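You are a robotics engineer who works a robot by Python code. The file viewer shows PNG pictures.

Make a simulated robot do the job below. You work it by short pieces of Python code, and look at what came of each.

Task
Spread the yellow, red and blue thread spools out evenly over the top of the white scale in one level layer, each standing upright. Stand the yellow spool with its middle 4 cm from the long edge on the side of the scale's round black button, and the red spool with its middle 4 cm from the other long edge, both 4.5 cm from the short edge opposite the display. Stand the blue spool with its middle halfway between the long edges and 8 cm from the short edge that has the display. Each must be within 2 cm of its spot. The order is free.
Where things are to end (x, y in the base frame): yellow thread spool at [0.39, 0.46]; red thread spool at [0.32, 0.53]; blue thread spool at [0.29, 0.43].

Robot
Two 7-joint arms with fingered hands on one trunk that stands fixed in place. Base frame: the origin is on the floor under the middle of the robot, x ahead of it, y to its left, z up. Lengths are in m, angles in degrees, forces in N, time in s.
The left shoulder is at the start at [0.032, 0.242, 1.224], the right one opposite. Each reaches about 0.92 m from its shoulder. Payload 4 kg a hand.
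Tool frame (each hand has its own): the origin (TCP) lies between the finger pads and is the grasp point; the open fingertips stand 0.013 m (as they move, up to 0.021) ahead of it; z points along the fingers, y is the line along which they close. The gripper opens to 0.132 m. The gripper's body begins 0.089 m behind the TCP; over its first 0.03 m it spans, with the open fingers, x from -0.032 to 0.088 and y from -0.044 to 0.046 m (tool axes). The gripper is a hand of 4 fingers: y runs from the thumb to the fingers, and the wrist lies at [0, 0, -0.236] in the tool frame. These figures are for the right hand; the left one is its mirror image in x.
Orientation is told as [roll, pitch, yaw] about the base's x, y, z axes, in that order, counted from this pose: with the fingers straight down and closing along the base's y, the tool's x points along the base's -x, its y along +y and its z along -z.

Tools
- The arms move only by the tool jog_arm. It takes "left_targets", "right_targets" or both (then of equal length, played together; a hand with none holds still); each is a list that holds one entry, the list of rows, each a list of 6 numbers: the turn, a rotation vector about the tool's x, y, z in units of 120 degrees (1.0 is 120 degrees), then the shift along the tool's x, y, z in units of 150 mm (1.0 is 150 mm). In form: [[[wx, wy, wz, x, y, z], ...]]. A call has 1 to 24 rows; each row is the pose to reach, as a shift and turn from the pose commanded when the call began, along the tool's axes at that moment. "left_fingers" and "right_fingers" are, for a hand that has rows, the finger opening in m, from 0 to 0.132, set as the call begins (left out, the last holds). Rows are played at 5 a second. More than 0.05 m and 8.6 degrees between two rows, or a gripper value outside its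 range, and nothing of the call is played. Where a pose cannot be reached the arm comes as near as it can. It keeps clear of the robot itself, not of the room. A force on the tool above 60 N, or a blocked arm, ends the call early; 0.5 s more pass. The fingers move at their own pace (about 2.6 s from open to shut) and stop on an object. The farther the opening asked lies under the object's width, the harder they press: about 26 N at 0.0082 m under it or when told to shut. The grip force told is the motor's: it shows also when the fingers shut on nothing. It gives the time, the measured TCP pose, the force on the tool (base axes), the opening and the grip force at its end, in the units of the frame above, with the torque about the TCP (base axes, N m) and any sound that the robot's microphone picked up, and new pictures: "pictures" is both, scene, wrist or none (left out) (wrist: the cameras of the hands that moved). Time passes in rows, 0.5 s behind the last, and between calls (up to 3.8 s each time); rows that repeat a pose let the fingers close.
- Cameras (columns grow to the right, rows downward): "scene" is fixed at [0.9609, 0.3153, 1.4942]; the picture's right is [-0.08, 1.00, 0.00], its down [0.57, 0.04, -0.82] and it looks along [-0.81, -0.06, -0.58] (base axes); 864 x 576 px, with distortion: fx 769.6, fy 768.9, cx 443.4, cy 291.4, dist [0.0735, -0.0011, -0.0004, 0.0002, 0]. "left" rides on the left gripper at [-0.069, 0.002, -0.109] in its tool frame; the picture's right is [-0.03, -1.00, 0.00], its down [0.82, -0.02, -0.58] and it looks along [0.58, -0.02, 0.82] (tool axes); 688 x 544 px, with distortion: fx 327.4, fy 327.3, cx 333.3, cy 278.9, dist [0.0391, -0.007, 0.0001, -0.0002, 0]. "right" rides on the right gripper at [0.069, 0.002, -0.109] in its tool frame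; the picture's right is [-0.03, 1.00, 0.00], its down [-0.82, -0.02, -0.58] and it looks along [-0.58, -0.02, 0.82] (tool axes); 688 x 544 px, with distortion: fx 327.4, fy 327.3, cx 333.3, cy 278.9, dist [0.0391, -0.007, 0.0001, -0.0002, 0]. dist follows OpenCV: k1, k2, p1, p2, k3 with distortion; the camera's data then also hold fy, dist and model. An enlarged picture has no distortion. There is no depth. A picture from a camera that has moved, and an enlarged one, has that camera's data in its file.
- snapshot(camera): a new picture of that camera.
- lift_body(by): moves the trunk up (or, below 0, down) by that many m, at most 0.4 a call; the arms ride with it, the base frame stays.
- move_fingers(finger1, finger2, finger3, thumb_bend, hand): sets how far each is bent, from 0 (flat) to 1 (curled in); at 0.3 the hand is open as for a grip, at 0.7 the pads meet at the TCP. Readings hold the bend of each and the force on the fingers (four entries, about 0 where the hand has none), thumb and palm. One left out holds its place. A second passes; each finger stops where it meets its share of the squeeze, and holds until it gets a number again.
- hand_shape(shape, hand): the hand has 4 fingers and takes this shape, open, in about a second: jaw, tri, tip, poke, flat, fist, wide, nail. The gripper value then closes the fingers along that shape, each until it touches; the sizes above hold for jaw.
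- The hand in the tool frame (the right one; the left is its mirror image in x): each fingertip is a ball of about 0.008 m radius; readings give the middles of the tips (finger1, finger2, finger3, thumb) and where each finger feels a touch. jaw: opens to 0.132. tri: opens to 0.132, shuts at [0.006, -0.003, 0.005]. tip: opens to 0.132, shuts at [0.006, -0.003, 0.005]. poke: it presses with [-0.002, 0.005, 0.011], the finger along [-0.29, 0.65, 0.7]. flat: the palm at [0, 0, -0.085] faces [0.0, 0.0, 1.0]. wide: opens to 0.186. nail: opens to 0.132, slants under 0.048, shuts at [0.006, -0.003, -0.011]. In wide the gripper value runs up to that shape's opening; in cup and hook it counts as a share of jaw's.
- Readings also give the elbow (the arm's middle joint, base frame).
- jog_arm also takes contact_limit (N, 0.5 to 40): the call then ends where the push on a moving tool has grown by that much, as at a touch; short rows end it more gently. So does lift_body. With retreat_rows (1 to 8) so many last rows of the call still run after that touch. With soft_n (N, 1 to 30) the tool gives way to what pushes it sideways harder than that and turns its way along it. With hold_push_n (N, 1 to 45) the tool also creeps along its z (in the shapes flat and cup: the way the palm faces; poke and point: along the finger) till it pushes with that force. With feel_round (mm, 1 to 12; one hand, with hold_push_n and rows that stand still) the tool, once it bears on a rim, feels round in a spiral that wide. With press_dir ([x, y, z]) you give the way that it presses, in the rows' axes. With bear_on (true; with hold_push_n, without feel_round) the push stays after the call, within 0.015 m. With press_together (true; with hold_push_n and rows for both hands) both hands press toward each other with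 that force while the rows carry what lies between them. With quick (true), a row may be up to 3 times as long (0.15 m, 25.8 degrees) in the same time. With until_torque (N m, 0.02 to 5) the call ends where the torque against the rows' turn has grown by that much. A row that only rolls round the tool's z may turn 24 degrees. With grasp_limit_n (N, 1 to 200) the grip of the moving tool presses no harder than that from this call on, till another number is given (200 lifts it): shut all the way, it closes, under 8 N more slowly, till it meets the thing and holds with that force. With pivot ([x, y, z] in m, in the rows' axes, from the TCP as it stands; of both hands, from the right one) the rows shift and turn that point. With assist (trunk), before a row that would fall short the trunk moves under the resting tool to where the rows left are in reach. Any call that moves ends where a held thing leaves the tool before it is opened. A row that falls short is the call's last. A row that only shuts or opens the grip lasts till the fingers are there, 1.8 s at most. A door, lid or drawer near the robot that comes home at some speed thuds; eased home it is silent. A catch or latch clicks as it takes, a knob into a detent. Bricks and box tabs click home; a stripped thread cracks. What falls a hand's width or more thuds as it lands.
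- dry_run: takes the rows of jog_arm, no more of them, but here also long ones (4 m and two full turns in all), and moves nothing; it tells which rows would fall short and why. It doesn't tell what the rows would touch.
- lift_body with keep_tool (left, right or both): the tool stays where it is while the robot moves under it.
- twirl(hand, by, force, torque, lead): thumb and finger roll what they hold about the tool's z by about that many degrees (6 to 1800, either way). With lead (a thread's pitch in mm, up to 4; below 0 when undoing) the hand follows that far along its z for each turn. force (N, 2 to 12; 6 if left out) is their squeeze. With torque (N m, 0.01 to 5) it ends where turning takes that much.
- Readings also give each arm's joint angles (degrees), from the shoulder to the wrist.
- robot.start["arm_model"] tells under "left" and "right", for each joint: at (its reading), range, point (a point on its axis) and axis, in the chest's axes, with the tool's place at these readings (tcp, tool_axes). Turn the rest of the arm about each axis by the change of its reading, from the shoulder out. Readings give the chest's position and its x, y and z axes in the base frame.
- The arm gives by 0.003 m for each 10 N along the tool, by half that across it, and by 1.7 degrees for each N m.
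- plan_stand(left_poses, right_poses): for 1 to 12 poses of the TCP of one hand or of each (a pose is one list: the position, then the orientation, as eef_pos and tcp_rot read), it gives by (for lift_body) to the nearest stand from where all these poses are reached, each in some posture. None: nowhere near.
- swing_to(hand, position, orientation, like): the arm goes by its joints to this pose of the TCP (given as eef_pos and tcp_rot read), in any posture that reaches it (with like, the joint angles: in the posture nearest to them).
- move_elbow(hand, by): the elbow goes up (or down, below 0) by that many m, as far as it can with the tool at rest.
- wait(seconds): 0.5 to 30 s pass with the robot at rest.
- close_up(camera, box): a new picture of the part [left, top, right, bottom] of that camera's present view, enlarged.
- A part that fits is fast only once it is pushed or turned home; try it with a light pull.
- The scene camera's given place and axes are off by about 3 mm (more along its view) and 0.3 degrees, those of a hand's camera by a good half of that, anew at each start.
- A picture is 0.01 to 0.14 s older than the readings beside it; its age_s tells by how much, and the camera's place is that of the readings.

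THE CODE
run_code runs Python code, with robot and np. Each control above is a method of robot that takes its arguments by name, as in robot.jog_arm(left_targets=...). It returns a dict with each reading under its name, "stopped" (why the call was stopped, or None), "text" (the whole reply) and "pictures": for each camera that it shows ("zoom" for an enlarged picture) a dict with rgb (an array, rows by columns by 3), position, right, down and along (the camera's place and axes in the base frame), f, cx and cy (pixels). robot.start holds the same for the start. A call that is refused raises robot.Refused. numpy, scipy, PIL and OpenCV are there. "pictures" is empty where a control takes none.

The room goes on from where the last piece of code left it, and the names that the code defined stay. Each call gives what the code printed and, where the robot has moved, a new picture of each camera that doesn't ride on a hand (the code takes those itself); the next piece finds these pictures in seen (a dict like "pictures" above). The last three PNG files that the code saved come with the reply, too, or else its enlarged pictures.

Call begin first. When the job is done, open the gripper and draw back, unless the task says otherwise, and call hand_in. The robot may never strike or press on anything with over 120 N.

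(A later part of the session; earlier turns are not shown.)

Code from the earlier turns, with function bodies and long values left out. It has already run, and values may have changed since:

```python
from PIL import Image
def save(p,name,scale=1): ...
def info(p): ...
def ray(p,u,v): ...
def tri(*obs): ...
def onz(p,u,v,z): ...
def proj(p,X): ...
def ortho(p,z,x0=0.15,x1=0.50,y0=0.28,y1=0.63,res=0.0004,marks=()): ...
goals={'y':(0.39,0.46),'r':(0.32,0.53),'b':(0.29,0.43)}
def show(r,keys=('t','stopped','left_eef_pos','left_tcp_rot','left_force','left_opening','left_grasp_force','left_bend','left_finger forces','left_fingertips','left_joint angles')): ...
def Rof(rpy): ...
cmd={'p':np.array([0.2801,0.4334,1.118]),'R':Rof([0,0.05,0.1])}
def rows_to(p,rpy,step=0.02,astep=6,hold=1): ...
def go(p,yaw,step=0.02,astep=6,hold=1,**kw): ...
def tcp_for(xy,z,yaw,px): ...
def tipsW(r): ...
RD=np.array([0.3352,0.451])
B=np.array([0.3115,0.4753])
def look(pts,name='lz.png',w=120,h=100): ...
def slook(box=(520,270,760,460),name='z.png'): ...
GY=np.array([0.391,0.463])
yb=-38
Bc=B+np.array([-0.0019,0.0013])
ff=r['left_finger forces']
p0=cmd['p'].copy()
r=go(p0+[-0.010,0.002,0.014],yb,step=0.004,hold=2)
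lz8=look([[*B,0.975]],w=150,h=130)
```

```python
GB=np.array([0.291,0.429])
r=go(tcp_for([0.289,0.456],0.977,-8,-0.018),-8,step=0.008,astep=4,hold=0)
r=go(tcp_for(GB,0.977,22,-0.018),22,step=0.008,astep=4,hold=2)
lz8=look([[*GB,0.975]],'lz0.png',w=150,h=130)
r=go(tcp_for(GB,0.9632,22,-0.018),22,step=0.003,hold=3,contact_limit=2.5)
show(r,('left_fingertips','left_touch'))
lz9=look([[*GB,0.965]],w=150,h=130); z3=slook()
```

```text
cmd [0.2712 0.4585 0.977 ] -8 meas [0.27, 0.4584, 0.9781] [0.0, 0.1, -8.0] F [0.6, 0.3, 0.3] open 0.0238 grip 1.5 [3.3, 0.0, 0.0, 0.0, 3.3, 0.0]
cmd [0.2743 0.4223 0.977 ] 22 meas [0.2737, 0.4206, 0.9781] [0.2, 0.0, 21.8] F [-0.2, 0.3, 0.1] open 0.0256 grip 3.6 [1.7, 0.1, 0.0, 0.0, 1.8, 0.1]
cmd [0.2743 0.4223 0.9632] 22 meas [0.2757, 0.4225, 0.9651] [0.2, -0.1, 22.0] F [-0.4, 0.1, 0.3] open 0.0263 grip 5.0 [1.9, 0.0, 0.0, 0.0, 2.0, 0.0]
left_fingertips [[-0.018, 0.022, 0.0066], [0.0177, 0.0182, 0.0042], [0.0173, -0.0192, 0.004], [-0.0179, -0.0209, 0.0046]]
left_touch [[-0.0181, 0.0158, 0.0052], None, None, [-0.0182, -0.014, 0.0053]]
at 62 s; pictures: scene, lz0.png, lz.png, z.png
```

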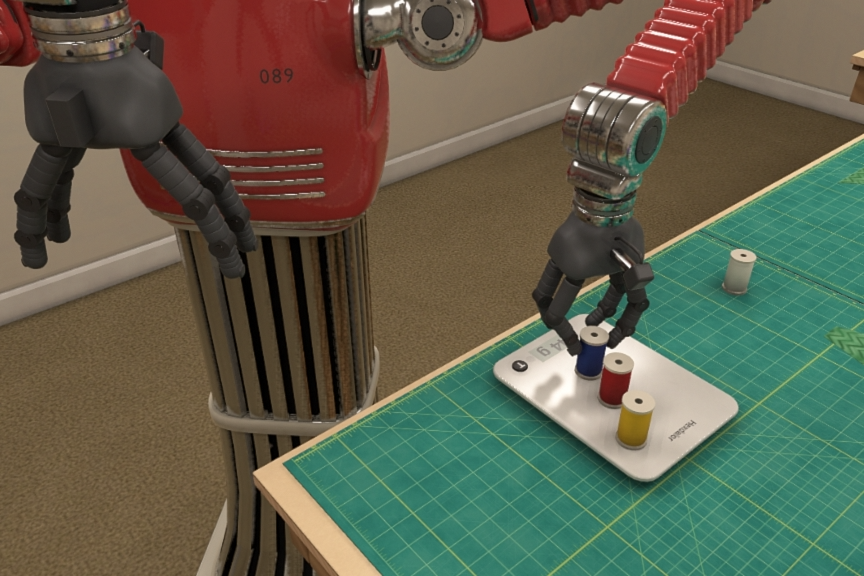

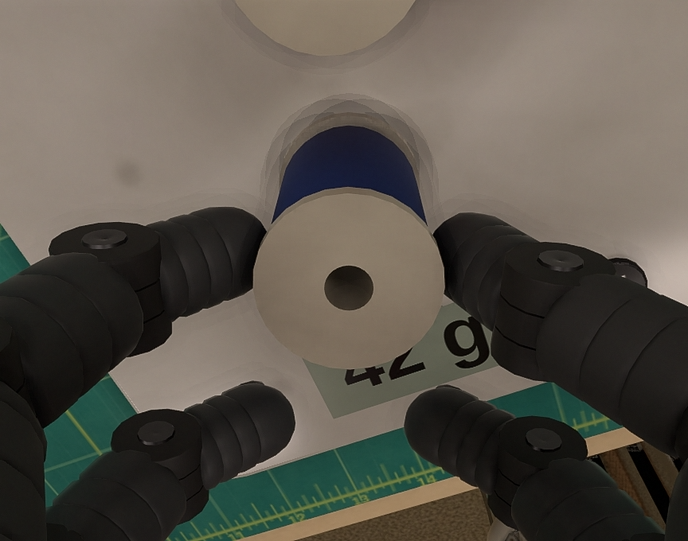

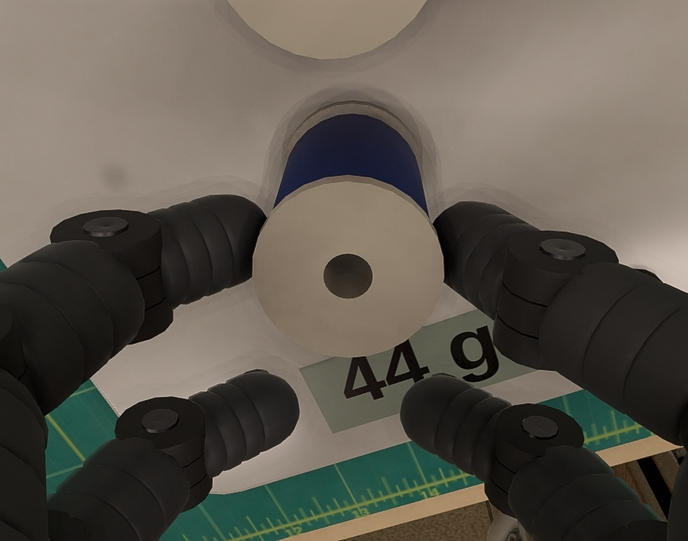

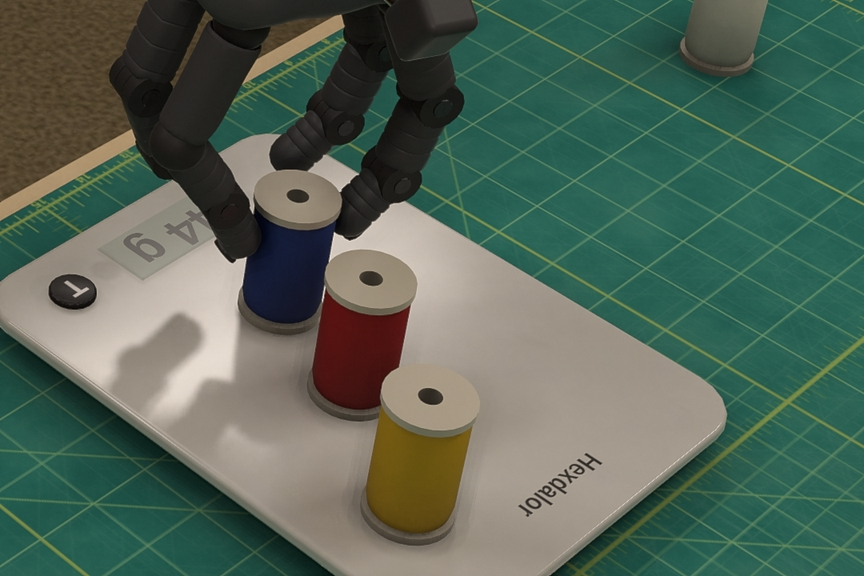

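```python
p=cmd['p'].copy(); p[2]-=0.0005
r=go(p,22,step=0.003,hold=1,contact_limit=2.5)
r=go(cmd['p'],22,hold=7,left_fingers=0.046)
show(r,('left_fingertips',))
lz4=look([[*GB,0.965]],'lz0.png',w=150,h=130)
assert max(r['left_finger forces'])<0.5
p=cmd['p'].copy(); p[2]=1.01
r=go(p,22,step=0.008,hold=1)
yr=19
r=go(tcp_for(RD,1.005,yr,0),yr,step=0.015,hold=2,left_fingers=0.036)
lz10=look([[*RD,0.974]],w=150,h=130); z3=slook()
print(proj(lz10,[[*RD,0.974],[*GB,0.974],[*GY,0.974]]))
```

```text
cmd [0.2743 0.4223 0.9627] 22 meas [0.276, 0.4225, 0.9649] [0.2, -0.1, 22.0] F [0.1, -0.2, 0.8] open 0.0243 grip 1.2 [2.8, 0.1, 0.0, 0.0, 2.7, 0.1]
cmd [0.2743 0.4223 0.9627] 22 meas [0.276, 0.4225, 0.9648] [0.2, -0.1, 22.0] F [-0.5, 0.6, 0.1] open 0.0444 grip 0.0 [0.0, 0.0, 0.0, 0.0, 0.1, 0.0]
left_fingertips [[-0.0179, 0.0307, 0.0055], [0.018, 0.0295, 0.0047], [0.0177, -0.0321, 0.0052], [-0.0181, -0.0307, 0.0053]]
cmd [0.2743 0.4223 1.01  ] 22 meas [0.2747, 0.4218, 1.0121] [0.2, -0.2, 22.0] F [0.2, -0.1, -0.4] open 0.0444 grip 0.0 [0.0, 0.0, 0.0, 0.0, 0.1, 0.0]
cmd [0.3352 0.451  1.005 ] 19 meas [0.3349, 0.4518, 1.005] [0.2, 0.0, 19.1] F [0.2, 0.7, -0.2] open 0.0359 grip 0.3 [0.1, 0.0, 0.0, 0.0, 0.0, 0.1]
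[[345.4126 270.7534]
 [365.778  438.6811]
 [389.3871 -17.6778]]
at 69 s; pictures: scene, lz0.png, lz.png, z.png
```

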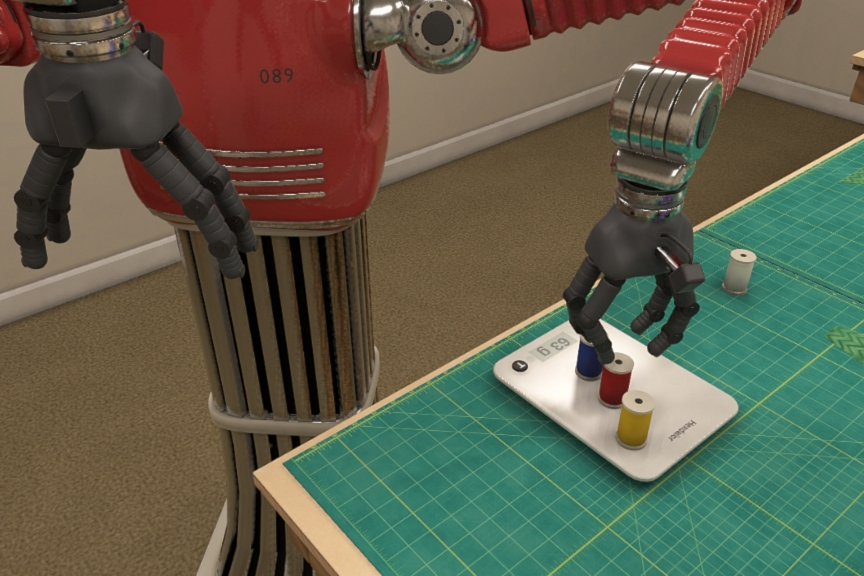

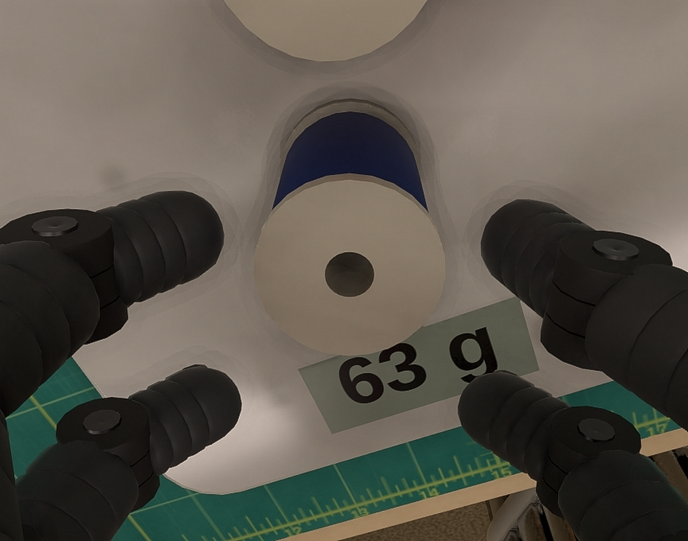

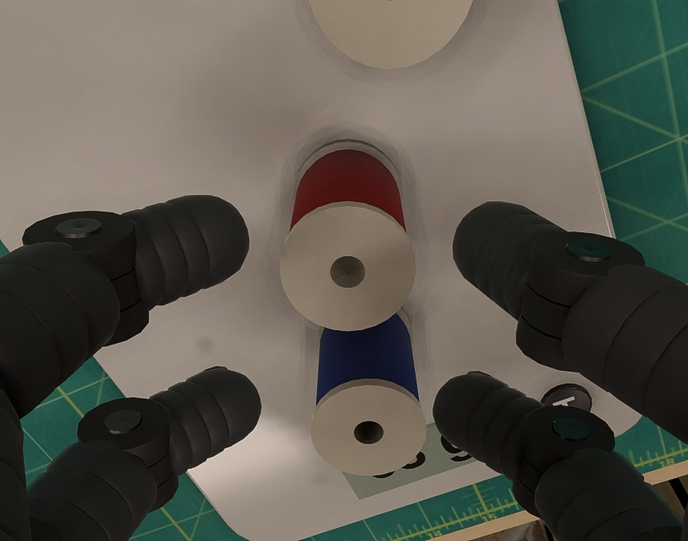

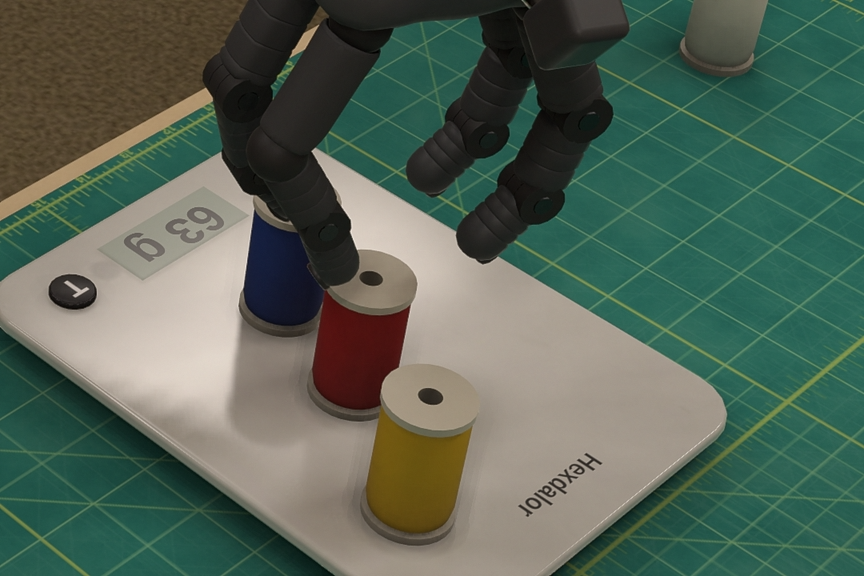

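```python
print('red',onz(lz10,347,271,0.974),'blue',onz(lz10,368,432,0.974))
yr=25
RDc=np.array([0.3348,0.4505])
r=go(tcp_for(RDc,0.995,yr,0),yr,step=0.005,astep=3,hold=1)
r=go(tcp_for(RDc,0.9785,yr,0),yr,step=0.005,hold=2,contact_limit=3)
lz11=look([[*RD,0.974]],w=130,h=120); z3=slook()
print(tipsW(r)); print(proj(lz11,tipsW(r)),proj(lz11,tipsW(r).mean(0)))
```

```text
red [0.3353 0.4506 0.974 ] blue [0.2933 0.4293 0.974 ]
cmd [0.3348 0.4505 0.995 ] 25 meas [0.3336, 0.4496, 0.9952] [0.2, 0.1, 25.0] F [-0.5, -0.5, -0.7] open 0.0359 grip 0.0 [0.1, 0.0, 0.0, 0.1, 0.0, 0.1]
cmd [0.3348 0.4505 0.9785] 25 meas [0.3335, 0.4497, 0.9794] [0.2, 0.1, 24.9] F [-1.1, 0.2, 0.2] open 0.0359 grip 0.1 [0.0, 0.0, 0.0, 0.0, 0.0, 0.0]
[[0.3392 0.481  0.9745]
 [0.3064 0.4654 0.9745]
 [0.3277 0.4186 0.9739]
 [0.3611 0.4333 0.974 ]]
[[192.752  183.6863]
 [213.3623 357.1964]
 [475.3013 362.5816]
 [505.5339 191.7411]] [[347.2495 280.5341]]
at 72 s; pictures: scene, lz.png, z.png
```

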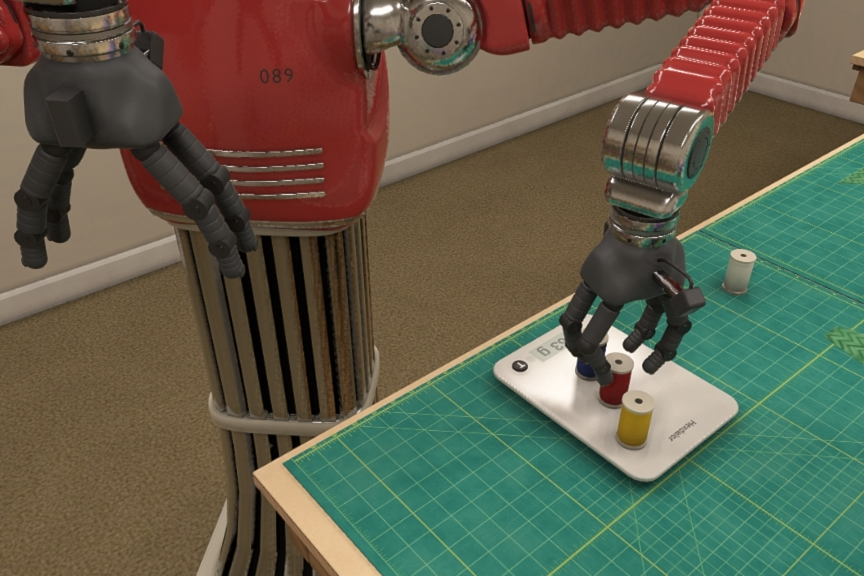

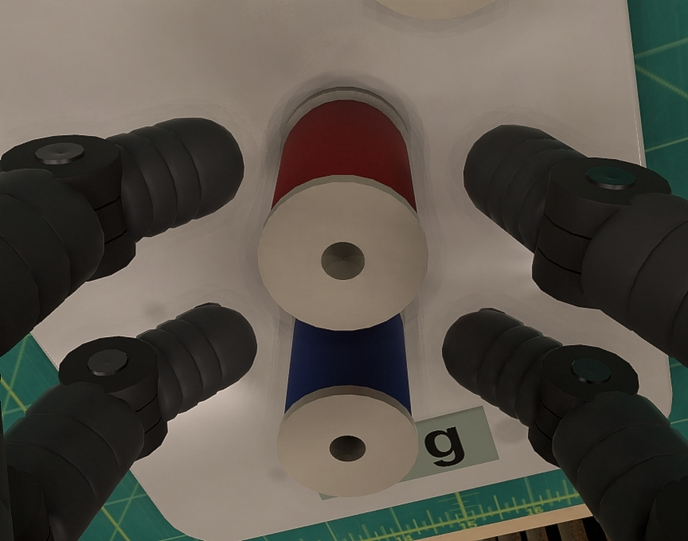

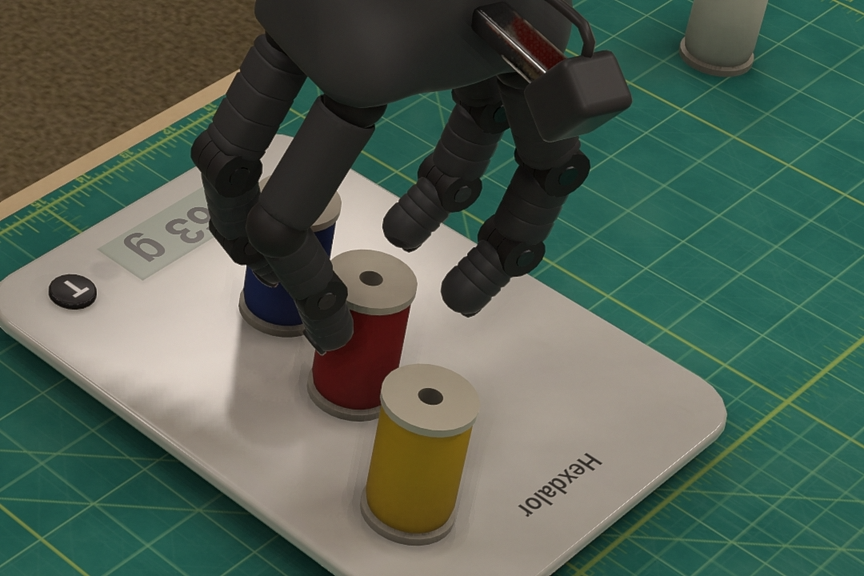

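```python
RDc2=RDc+np.array([0.0005,0.0016])
r=go(tcp_for(RDc2,0.963,yr,0),yr,step=0.005,hold=2,contact_limit=3)
lz11=look([[*RD,0.965]],'lz0.png',w=130,h=120)
r=go(cmd['p'],yr,hold=13,left_fingers=0.002,grasp_limit_n=6)
show(r,('left_fingertips','left_touch'))
lz12=look([[*RD,0.965]],w=130,h=120); z3=slook()
```

```text
cmd [0.3353 0.4521 0.963 ] 25 meas [0.3349, 0.4519, 0.9638] [0.2, 0.1, 24.9] F [0.5, 0.0, 0.2] open 0.0359 grip 0.0 [0.0, 0.0, 0.0, 0.0, 0.0, 0.0]
cmd [0.3353 0.4521 0.963 ] 25 meas [0.3349, 0.4519, 0.9639] [0.2, 0.1, 24.9] F [0.4, 0.3, 0.1] open 0.0063 grip 3.7 [6.2, 4.2, 6.0, 0.0, 3.3, 0.1]
left_fingertips [[-0.0181, 0.0105, 0.0048], [0.0177, 0.0076, 0.0051], [0.0179, -0.0077, 0.0048], [-0.019, -0.0114, 0.0053]]
left_touch [[-0.0141, 0.0085, 0.0055], [0.0131, 0.0055, 0.0057], [0.0144, -0.0049, 0.0055], [-0.0144, -0.0075, 0.0039]]
at 77 s; pictures: scene, lz0.png, lz.png, z.png
```

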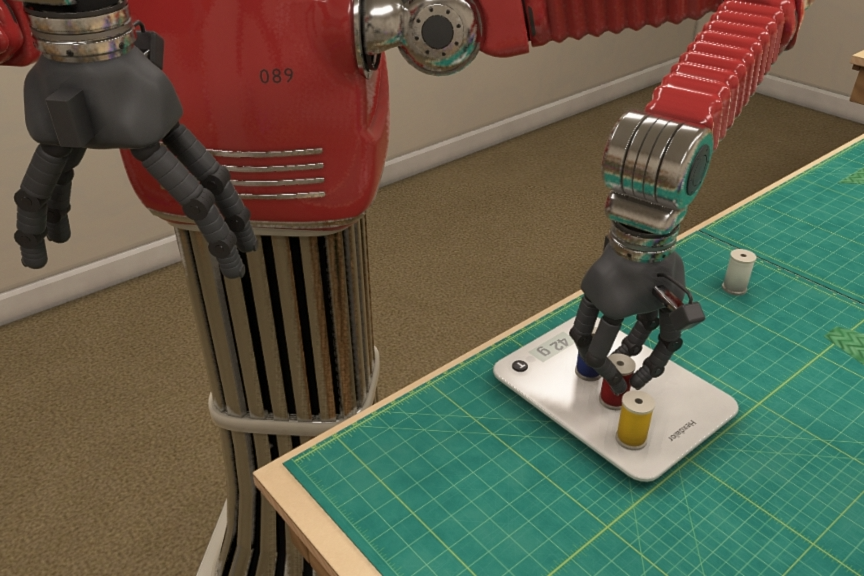

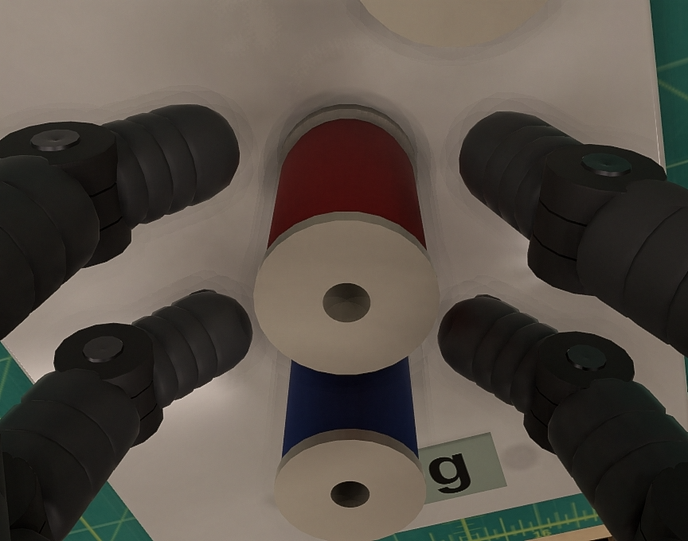

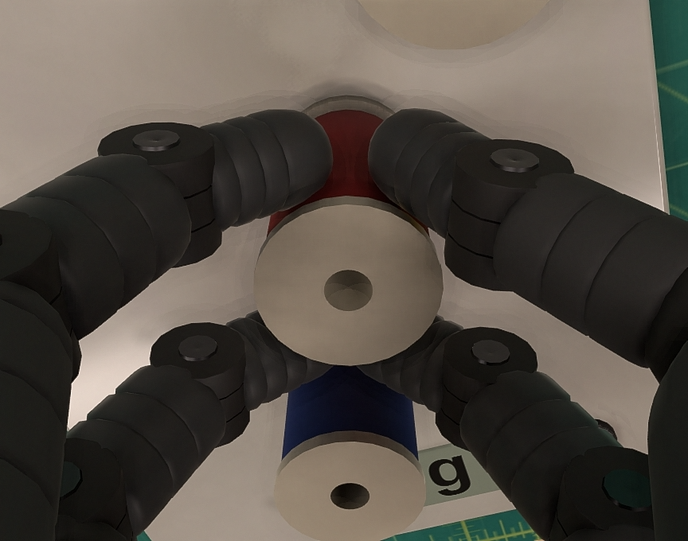

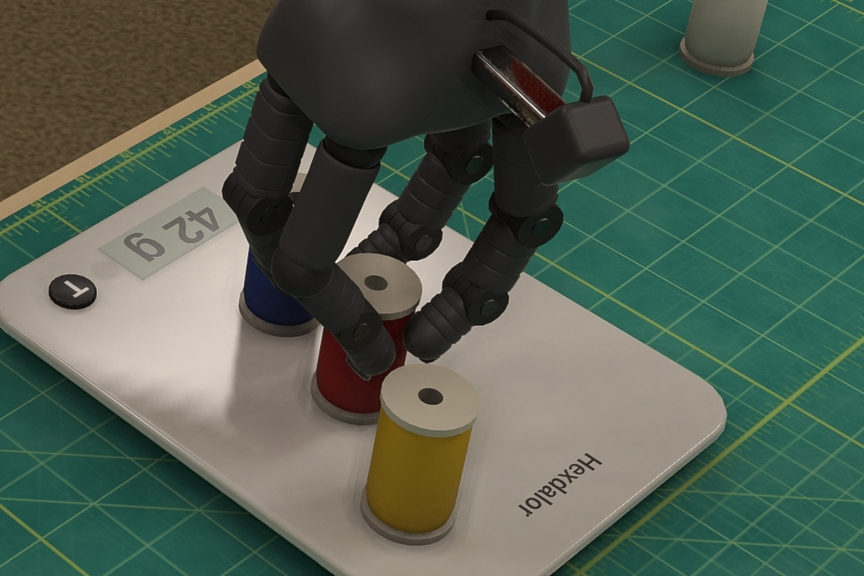

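```python
GR=np.array([0.3235,0.5305])
p0=cmd['p'].copy()
r=go(p0+[0,0,0.025],yr,step=0.005,hold=0)
r=go(tcp_for(GR,0.988,yr,-0.001),yr,step=0.01,hold=2)
z3=slook(name='z0.png')
r=go(tcp_for(GR,0.9635,yr,-0.001),yr,step=0.004,hold=3,contact_limit=2.5)
show(r,('left_fingertips','left_touch'))
lz12=look([[*GR,0.965]],w=150,h=130); z3=slook()
```

```text
cmd [0.3353 0.4521 0.988 ] 25 meas [0.3345, 0.452, 0.9893] [0.2, 0.0, 24.9] F [-0.2, 0.7, -0.5] open 0.0065 grip 3.9 [7.3, 5.3, 7.4, 0.1, 5.0, 0.0]
cmd [0.3226 0.5301 0.988 ] 25 meas [0.323, 0.5305, 0.9877] [0.1, 0.1, 24.9] F [-0.5, -0.8, 0.1] open 0.0065 grip 4.2 [7.2, 5.2, 7.4, 0.2, 5.1, 0.0]
STOPPED stopped in row 7 (left hand): the force on the tool changed by as much as was asked; the commanded pose now lies on the row's line, as far along as the tool got
cmd [0.3226 0.5301 0.9635] 25 meas [0.3218, 0.5304, 0.9725] [0.2, 0.0, 24.9] F [0.5, -0.6, 3.2] open 0.0049 grip 4.9 [7.7, 6.5, 8.8, 0.0, 6.1, 0.1]
left_fingertips [[-0.0181, 0.0105, 0.0048], [0.0182, 0.007, 0.0046], [0.018, -0.0074, 0.0052], [-0.0188, -0.0098, 0.0048]]
left_touch [[-0.015, 0.0082, 0.0052], [0.0148, 0.0041, 0.0044], [0.0135, -0.0034, 0.0048], [-0.0142, -0.0072, 0.005]]
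at 82 s; pictures: scene, z0.png, lz.png, z.png
```

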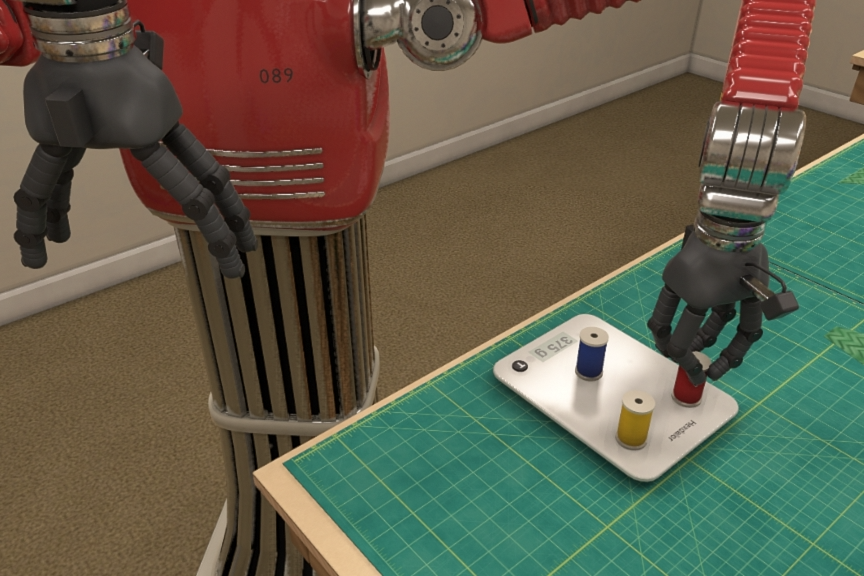

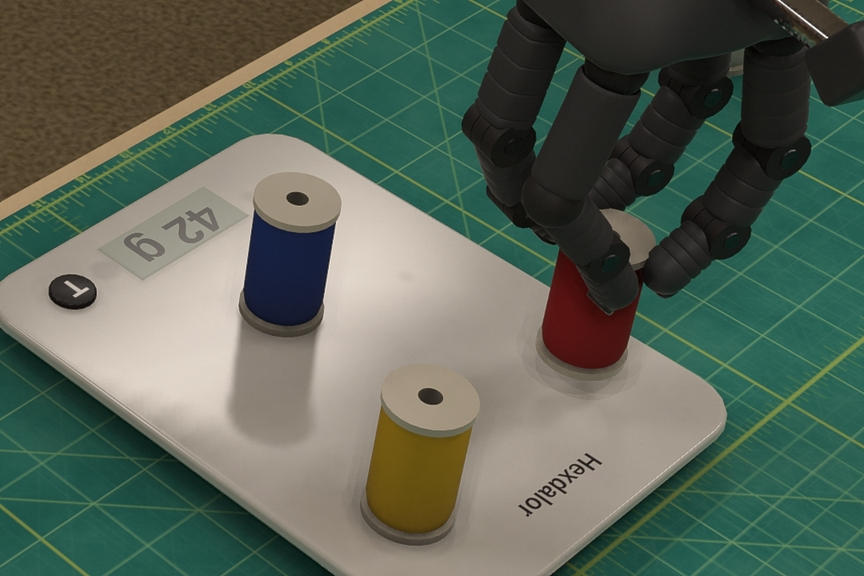

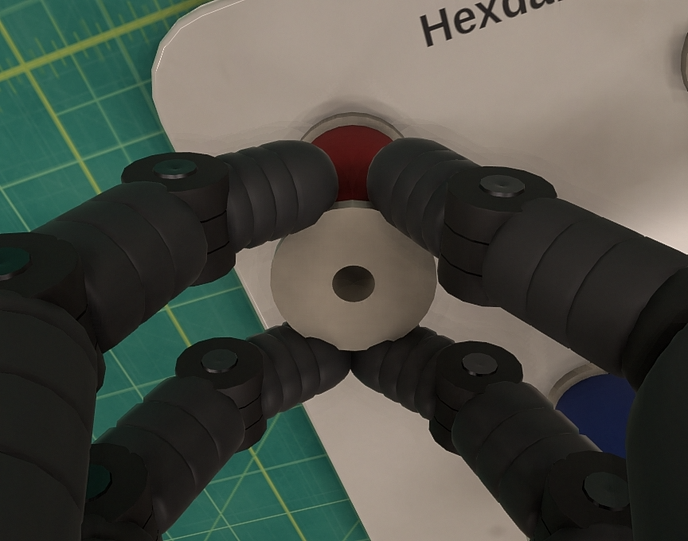

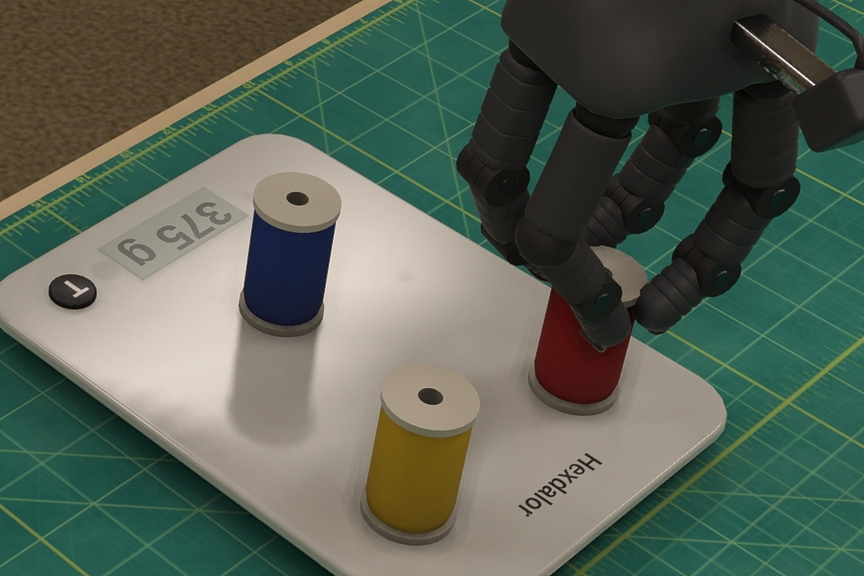

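```python
p=cmd['p'].copy(); p[2]+=0.0006
r=go(p,yr,hold=2)
r=go(p,yr,hold=9,left_fingers=0.04)
show(r,('left_fingertips','left_touch'))
lz12=look([[*GR,0.965]],w=150,h=130); z3=slook()
```

```text
cmd [0.3218 0.5304 0.9731] 25 meas [0.322, 0.5303, 0.9726] [0.2, 0.1, 24.9] F [0.1, 0.8, -0.1] open 0.0047 grip 4.6 [7.9, 6.5, 8.5, 0.0, 6.4, 0.1]
cmd [0.3218 0.5304 0.9731] 25 meas [0.3221, 0.5303, 0.9727] [0.2, 0.1, 24.9] F [0.6, -0.3, 0.0] open 0.0411 grip 0.0 [0.0, 0.0, 0.0, 0.1, 0.0, 0.0]
left_fingertips [[-0.0183, 0.0282, 0.0045], [0.018, 0.0285, 0.0052], [0.018, -0.0284, 0.0051], [-0.0183, -0.0278, 0.0047]]
at 86 s; pictures: scene, lz.png, z.png
```

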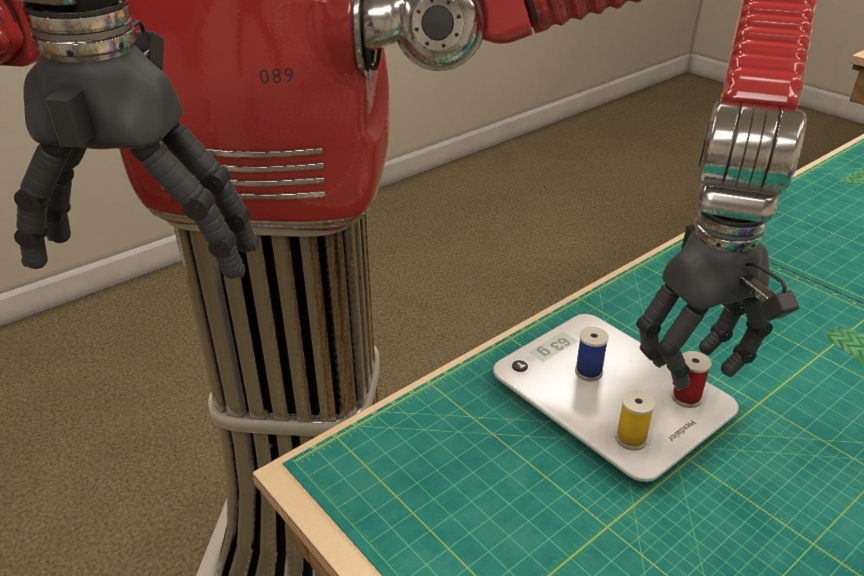

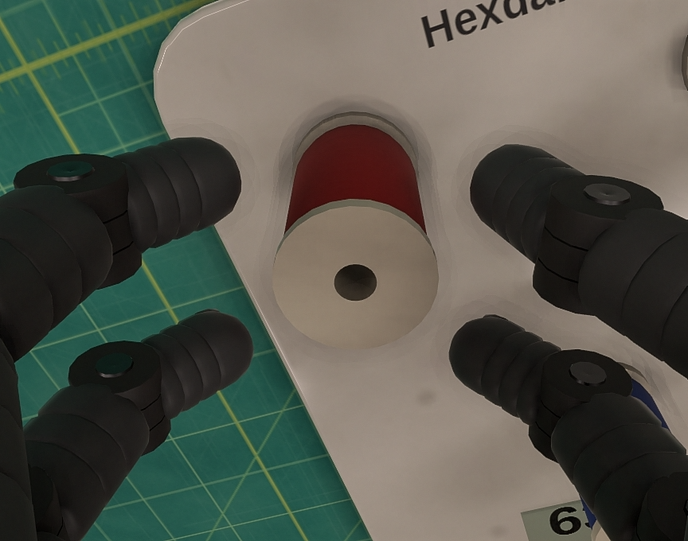

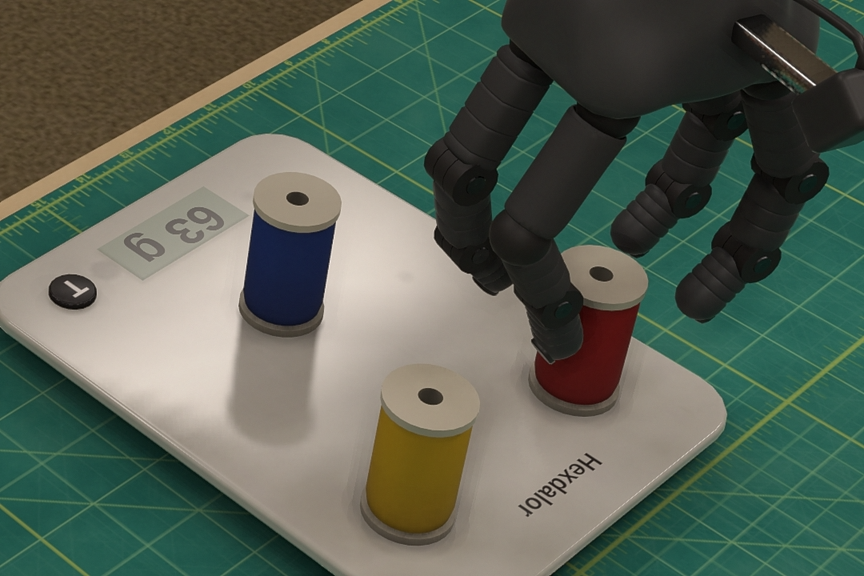

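```python
p=cmd['p'].copy(); p[2]=1.03
r=go(p,yr,step=0.01,hold=0)
r=go([0.37,0.48,1.125],20,step=0.02,hold=4,left_fingers=0.132)
lf=look([[0.325,0.455,0.94]],w=170,h=135); zf=slook(box=(480,290,760,490))
print(proj(lf,[[*GY,0.974],[*GR,0.974],[*GB,0.974]]))
Image.fromarray(ortho(lf,0.921,marks=list(goals.values()))).save('o2.png')
```

```text
cmd [0.3218 0.5304 1.03  ] 25 meas [0.3235, 0.5301, 1.0282] [-0.3, 0.2, 24.9] F [0.5, 0.2, -0.4] open 0.0416 grip 0.2 [0.0, 0.0, 0.0, 0.0, 0.0, 0.1]
cmd [0.37  0.48  1.125] 20 meas [0.3707, 0.479, 1.124] [0.1, 0.1, 20.0] F [1.1, -0.3, 0.5] open 0.132 grip 0.1 [0.0, 0.0, 0.0, 0.1, 0.0, 0.0]
[[394.5202 136.3555]
 [170.6013 238.3074]
 [371.743  382.4552]]
at 90 s; pictures: scene, lz.png, z.png, o2.png
```

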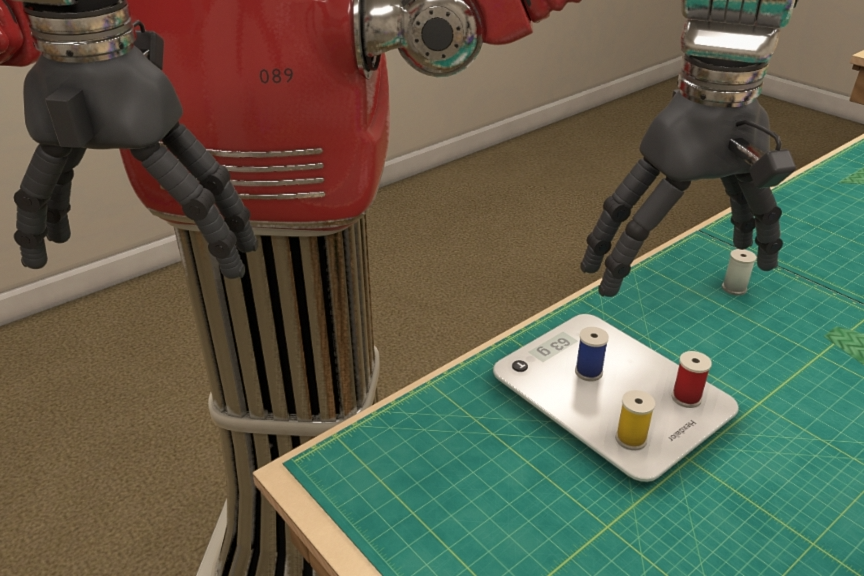

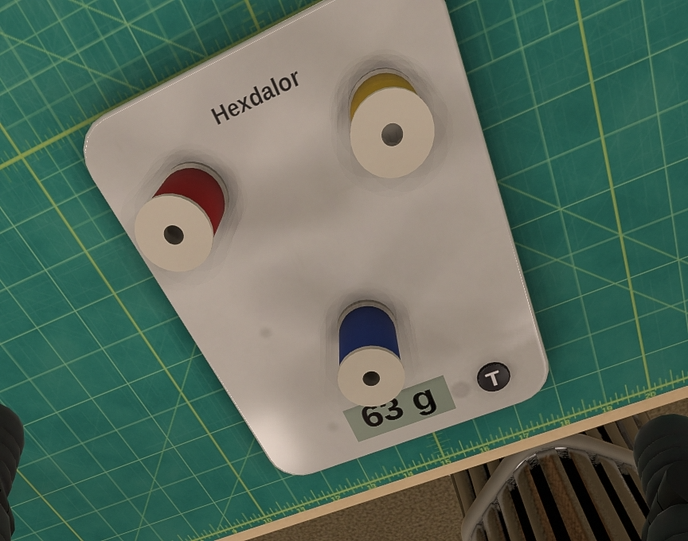

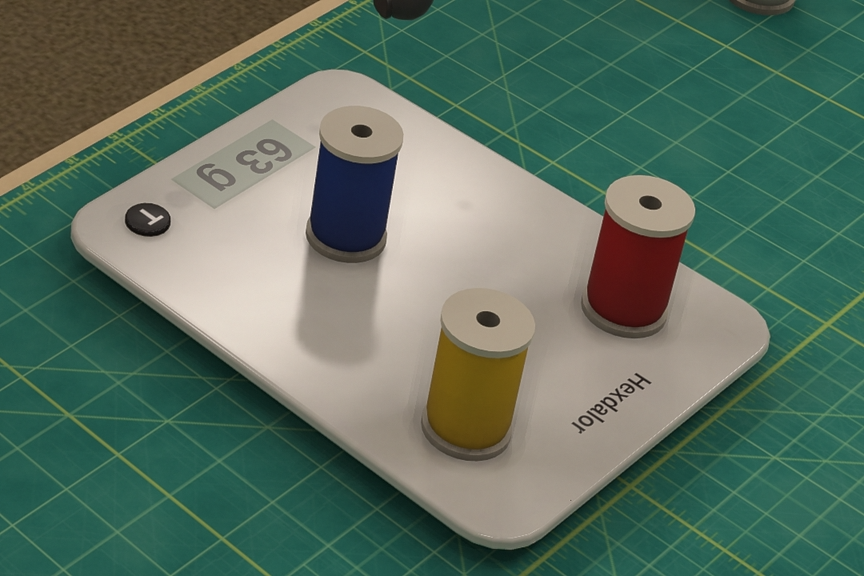

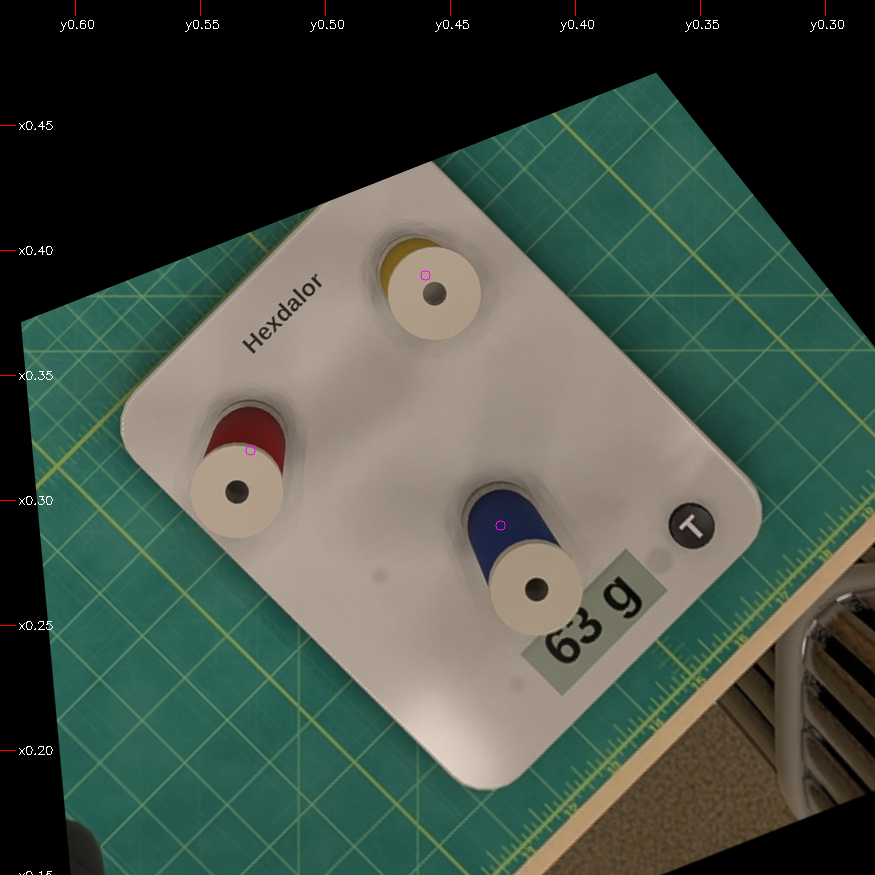

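```python
def px(c,r_): return np.array([0.5-r_*0.0004,0.63-c*0.0004])
edges={'button_long':(px(440,168),px(750,482)),'other_long':(px(135,460),px(455,772)),'far_short':(px(135,392),px(320,208)),'display_short':(px(520,776),px(752,542))}
def dl(P,e): a,b=e; d=(b-a)/np.linalg.norm(b-a); v=P-a; return abs(v[0]*d[1]-v[1]*d[0])
for n,a,b in [('y',(488,319),(392,134)),('r',(650,202),(173,235)),('b',(361,131),(371,378))]:
    X,res=tri((zf,*a),(lf,*b)); print(n,X,res,'off given',np.round(np.linalg.norm(X[:2]-goals[n]),4),{k:round(dl(X[:2],e),4) for k,e in edges.items()})
```

```text
y [0.3907 0.4635 0.9701] [0.0001, 0.0001] off given 0.0035 {'button_long': np.float64(0.0363), 'other_long': np.float64(0.132), 'far_short': np.float64(0.0457), 'display_short': np.float64(0.171)}
r [0.3232 0.5303 0.9694] [0.0001, 0.0001] off given 0.0033 {'button_long': np.float64(0.1313), 'other_long': np.float64(0.0371), 'far_short': np.float64(0.0464), 'display_short': np.float64(0.171)}
b [0.2908 0.4289 0.9703] [0.0003, 0.0003] off given 0.0014 {'button_long': np.float64(0.0819), 'other_long': np.float64(0.0847), 'far_short': np.float64(0.1408), 'display_short': np.float64(0.0762)}
at 90 s; pictures: none, as the robot has not moved
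```

Request:
hand_in()

```text
Handed in.
```

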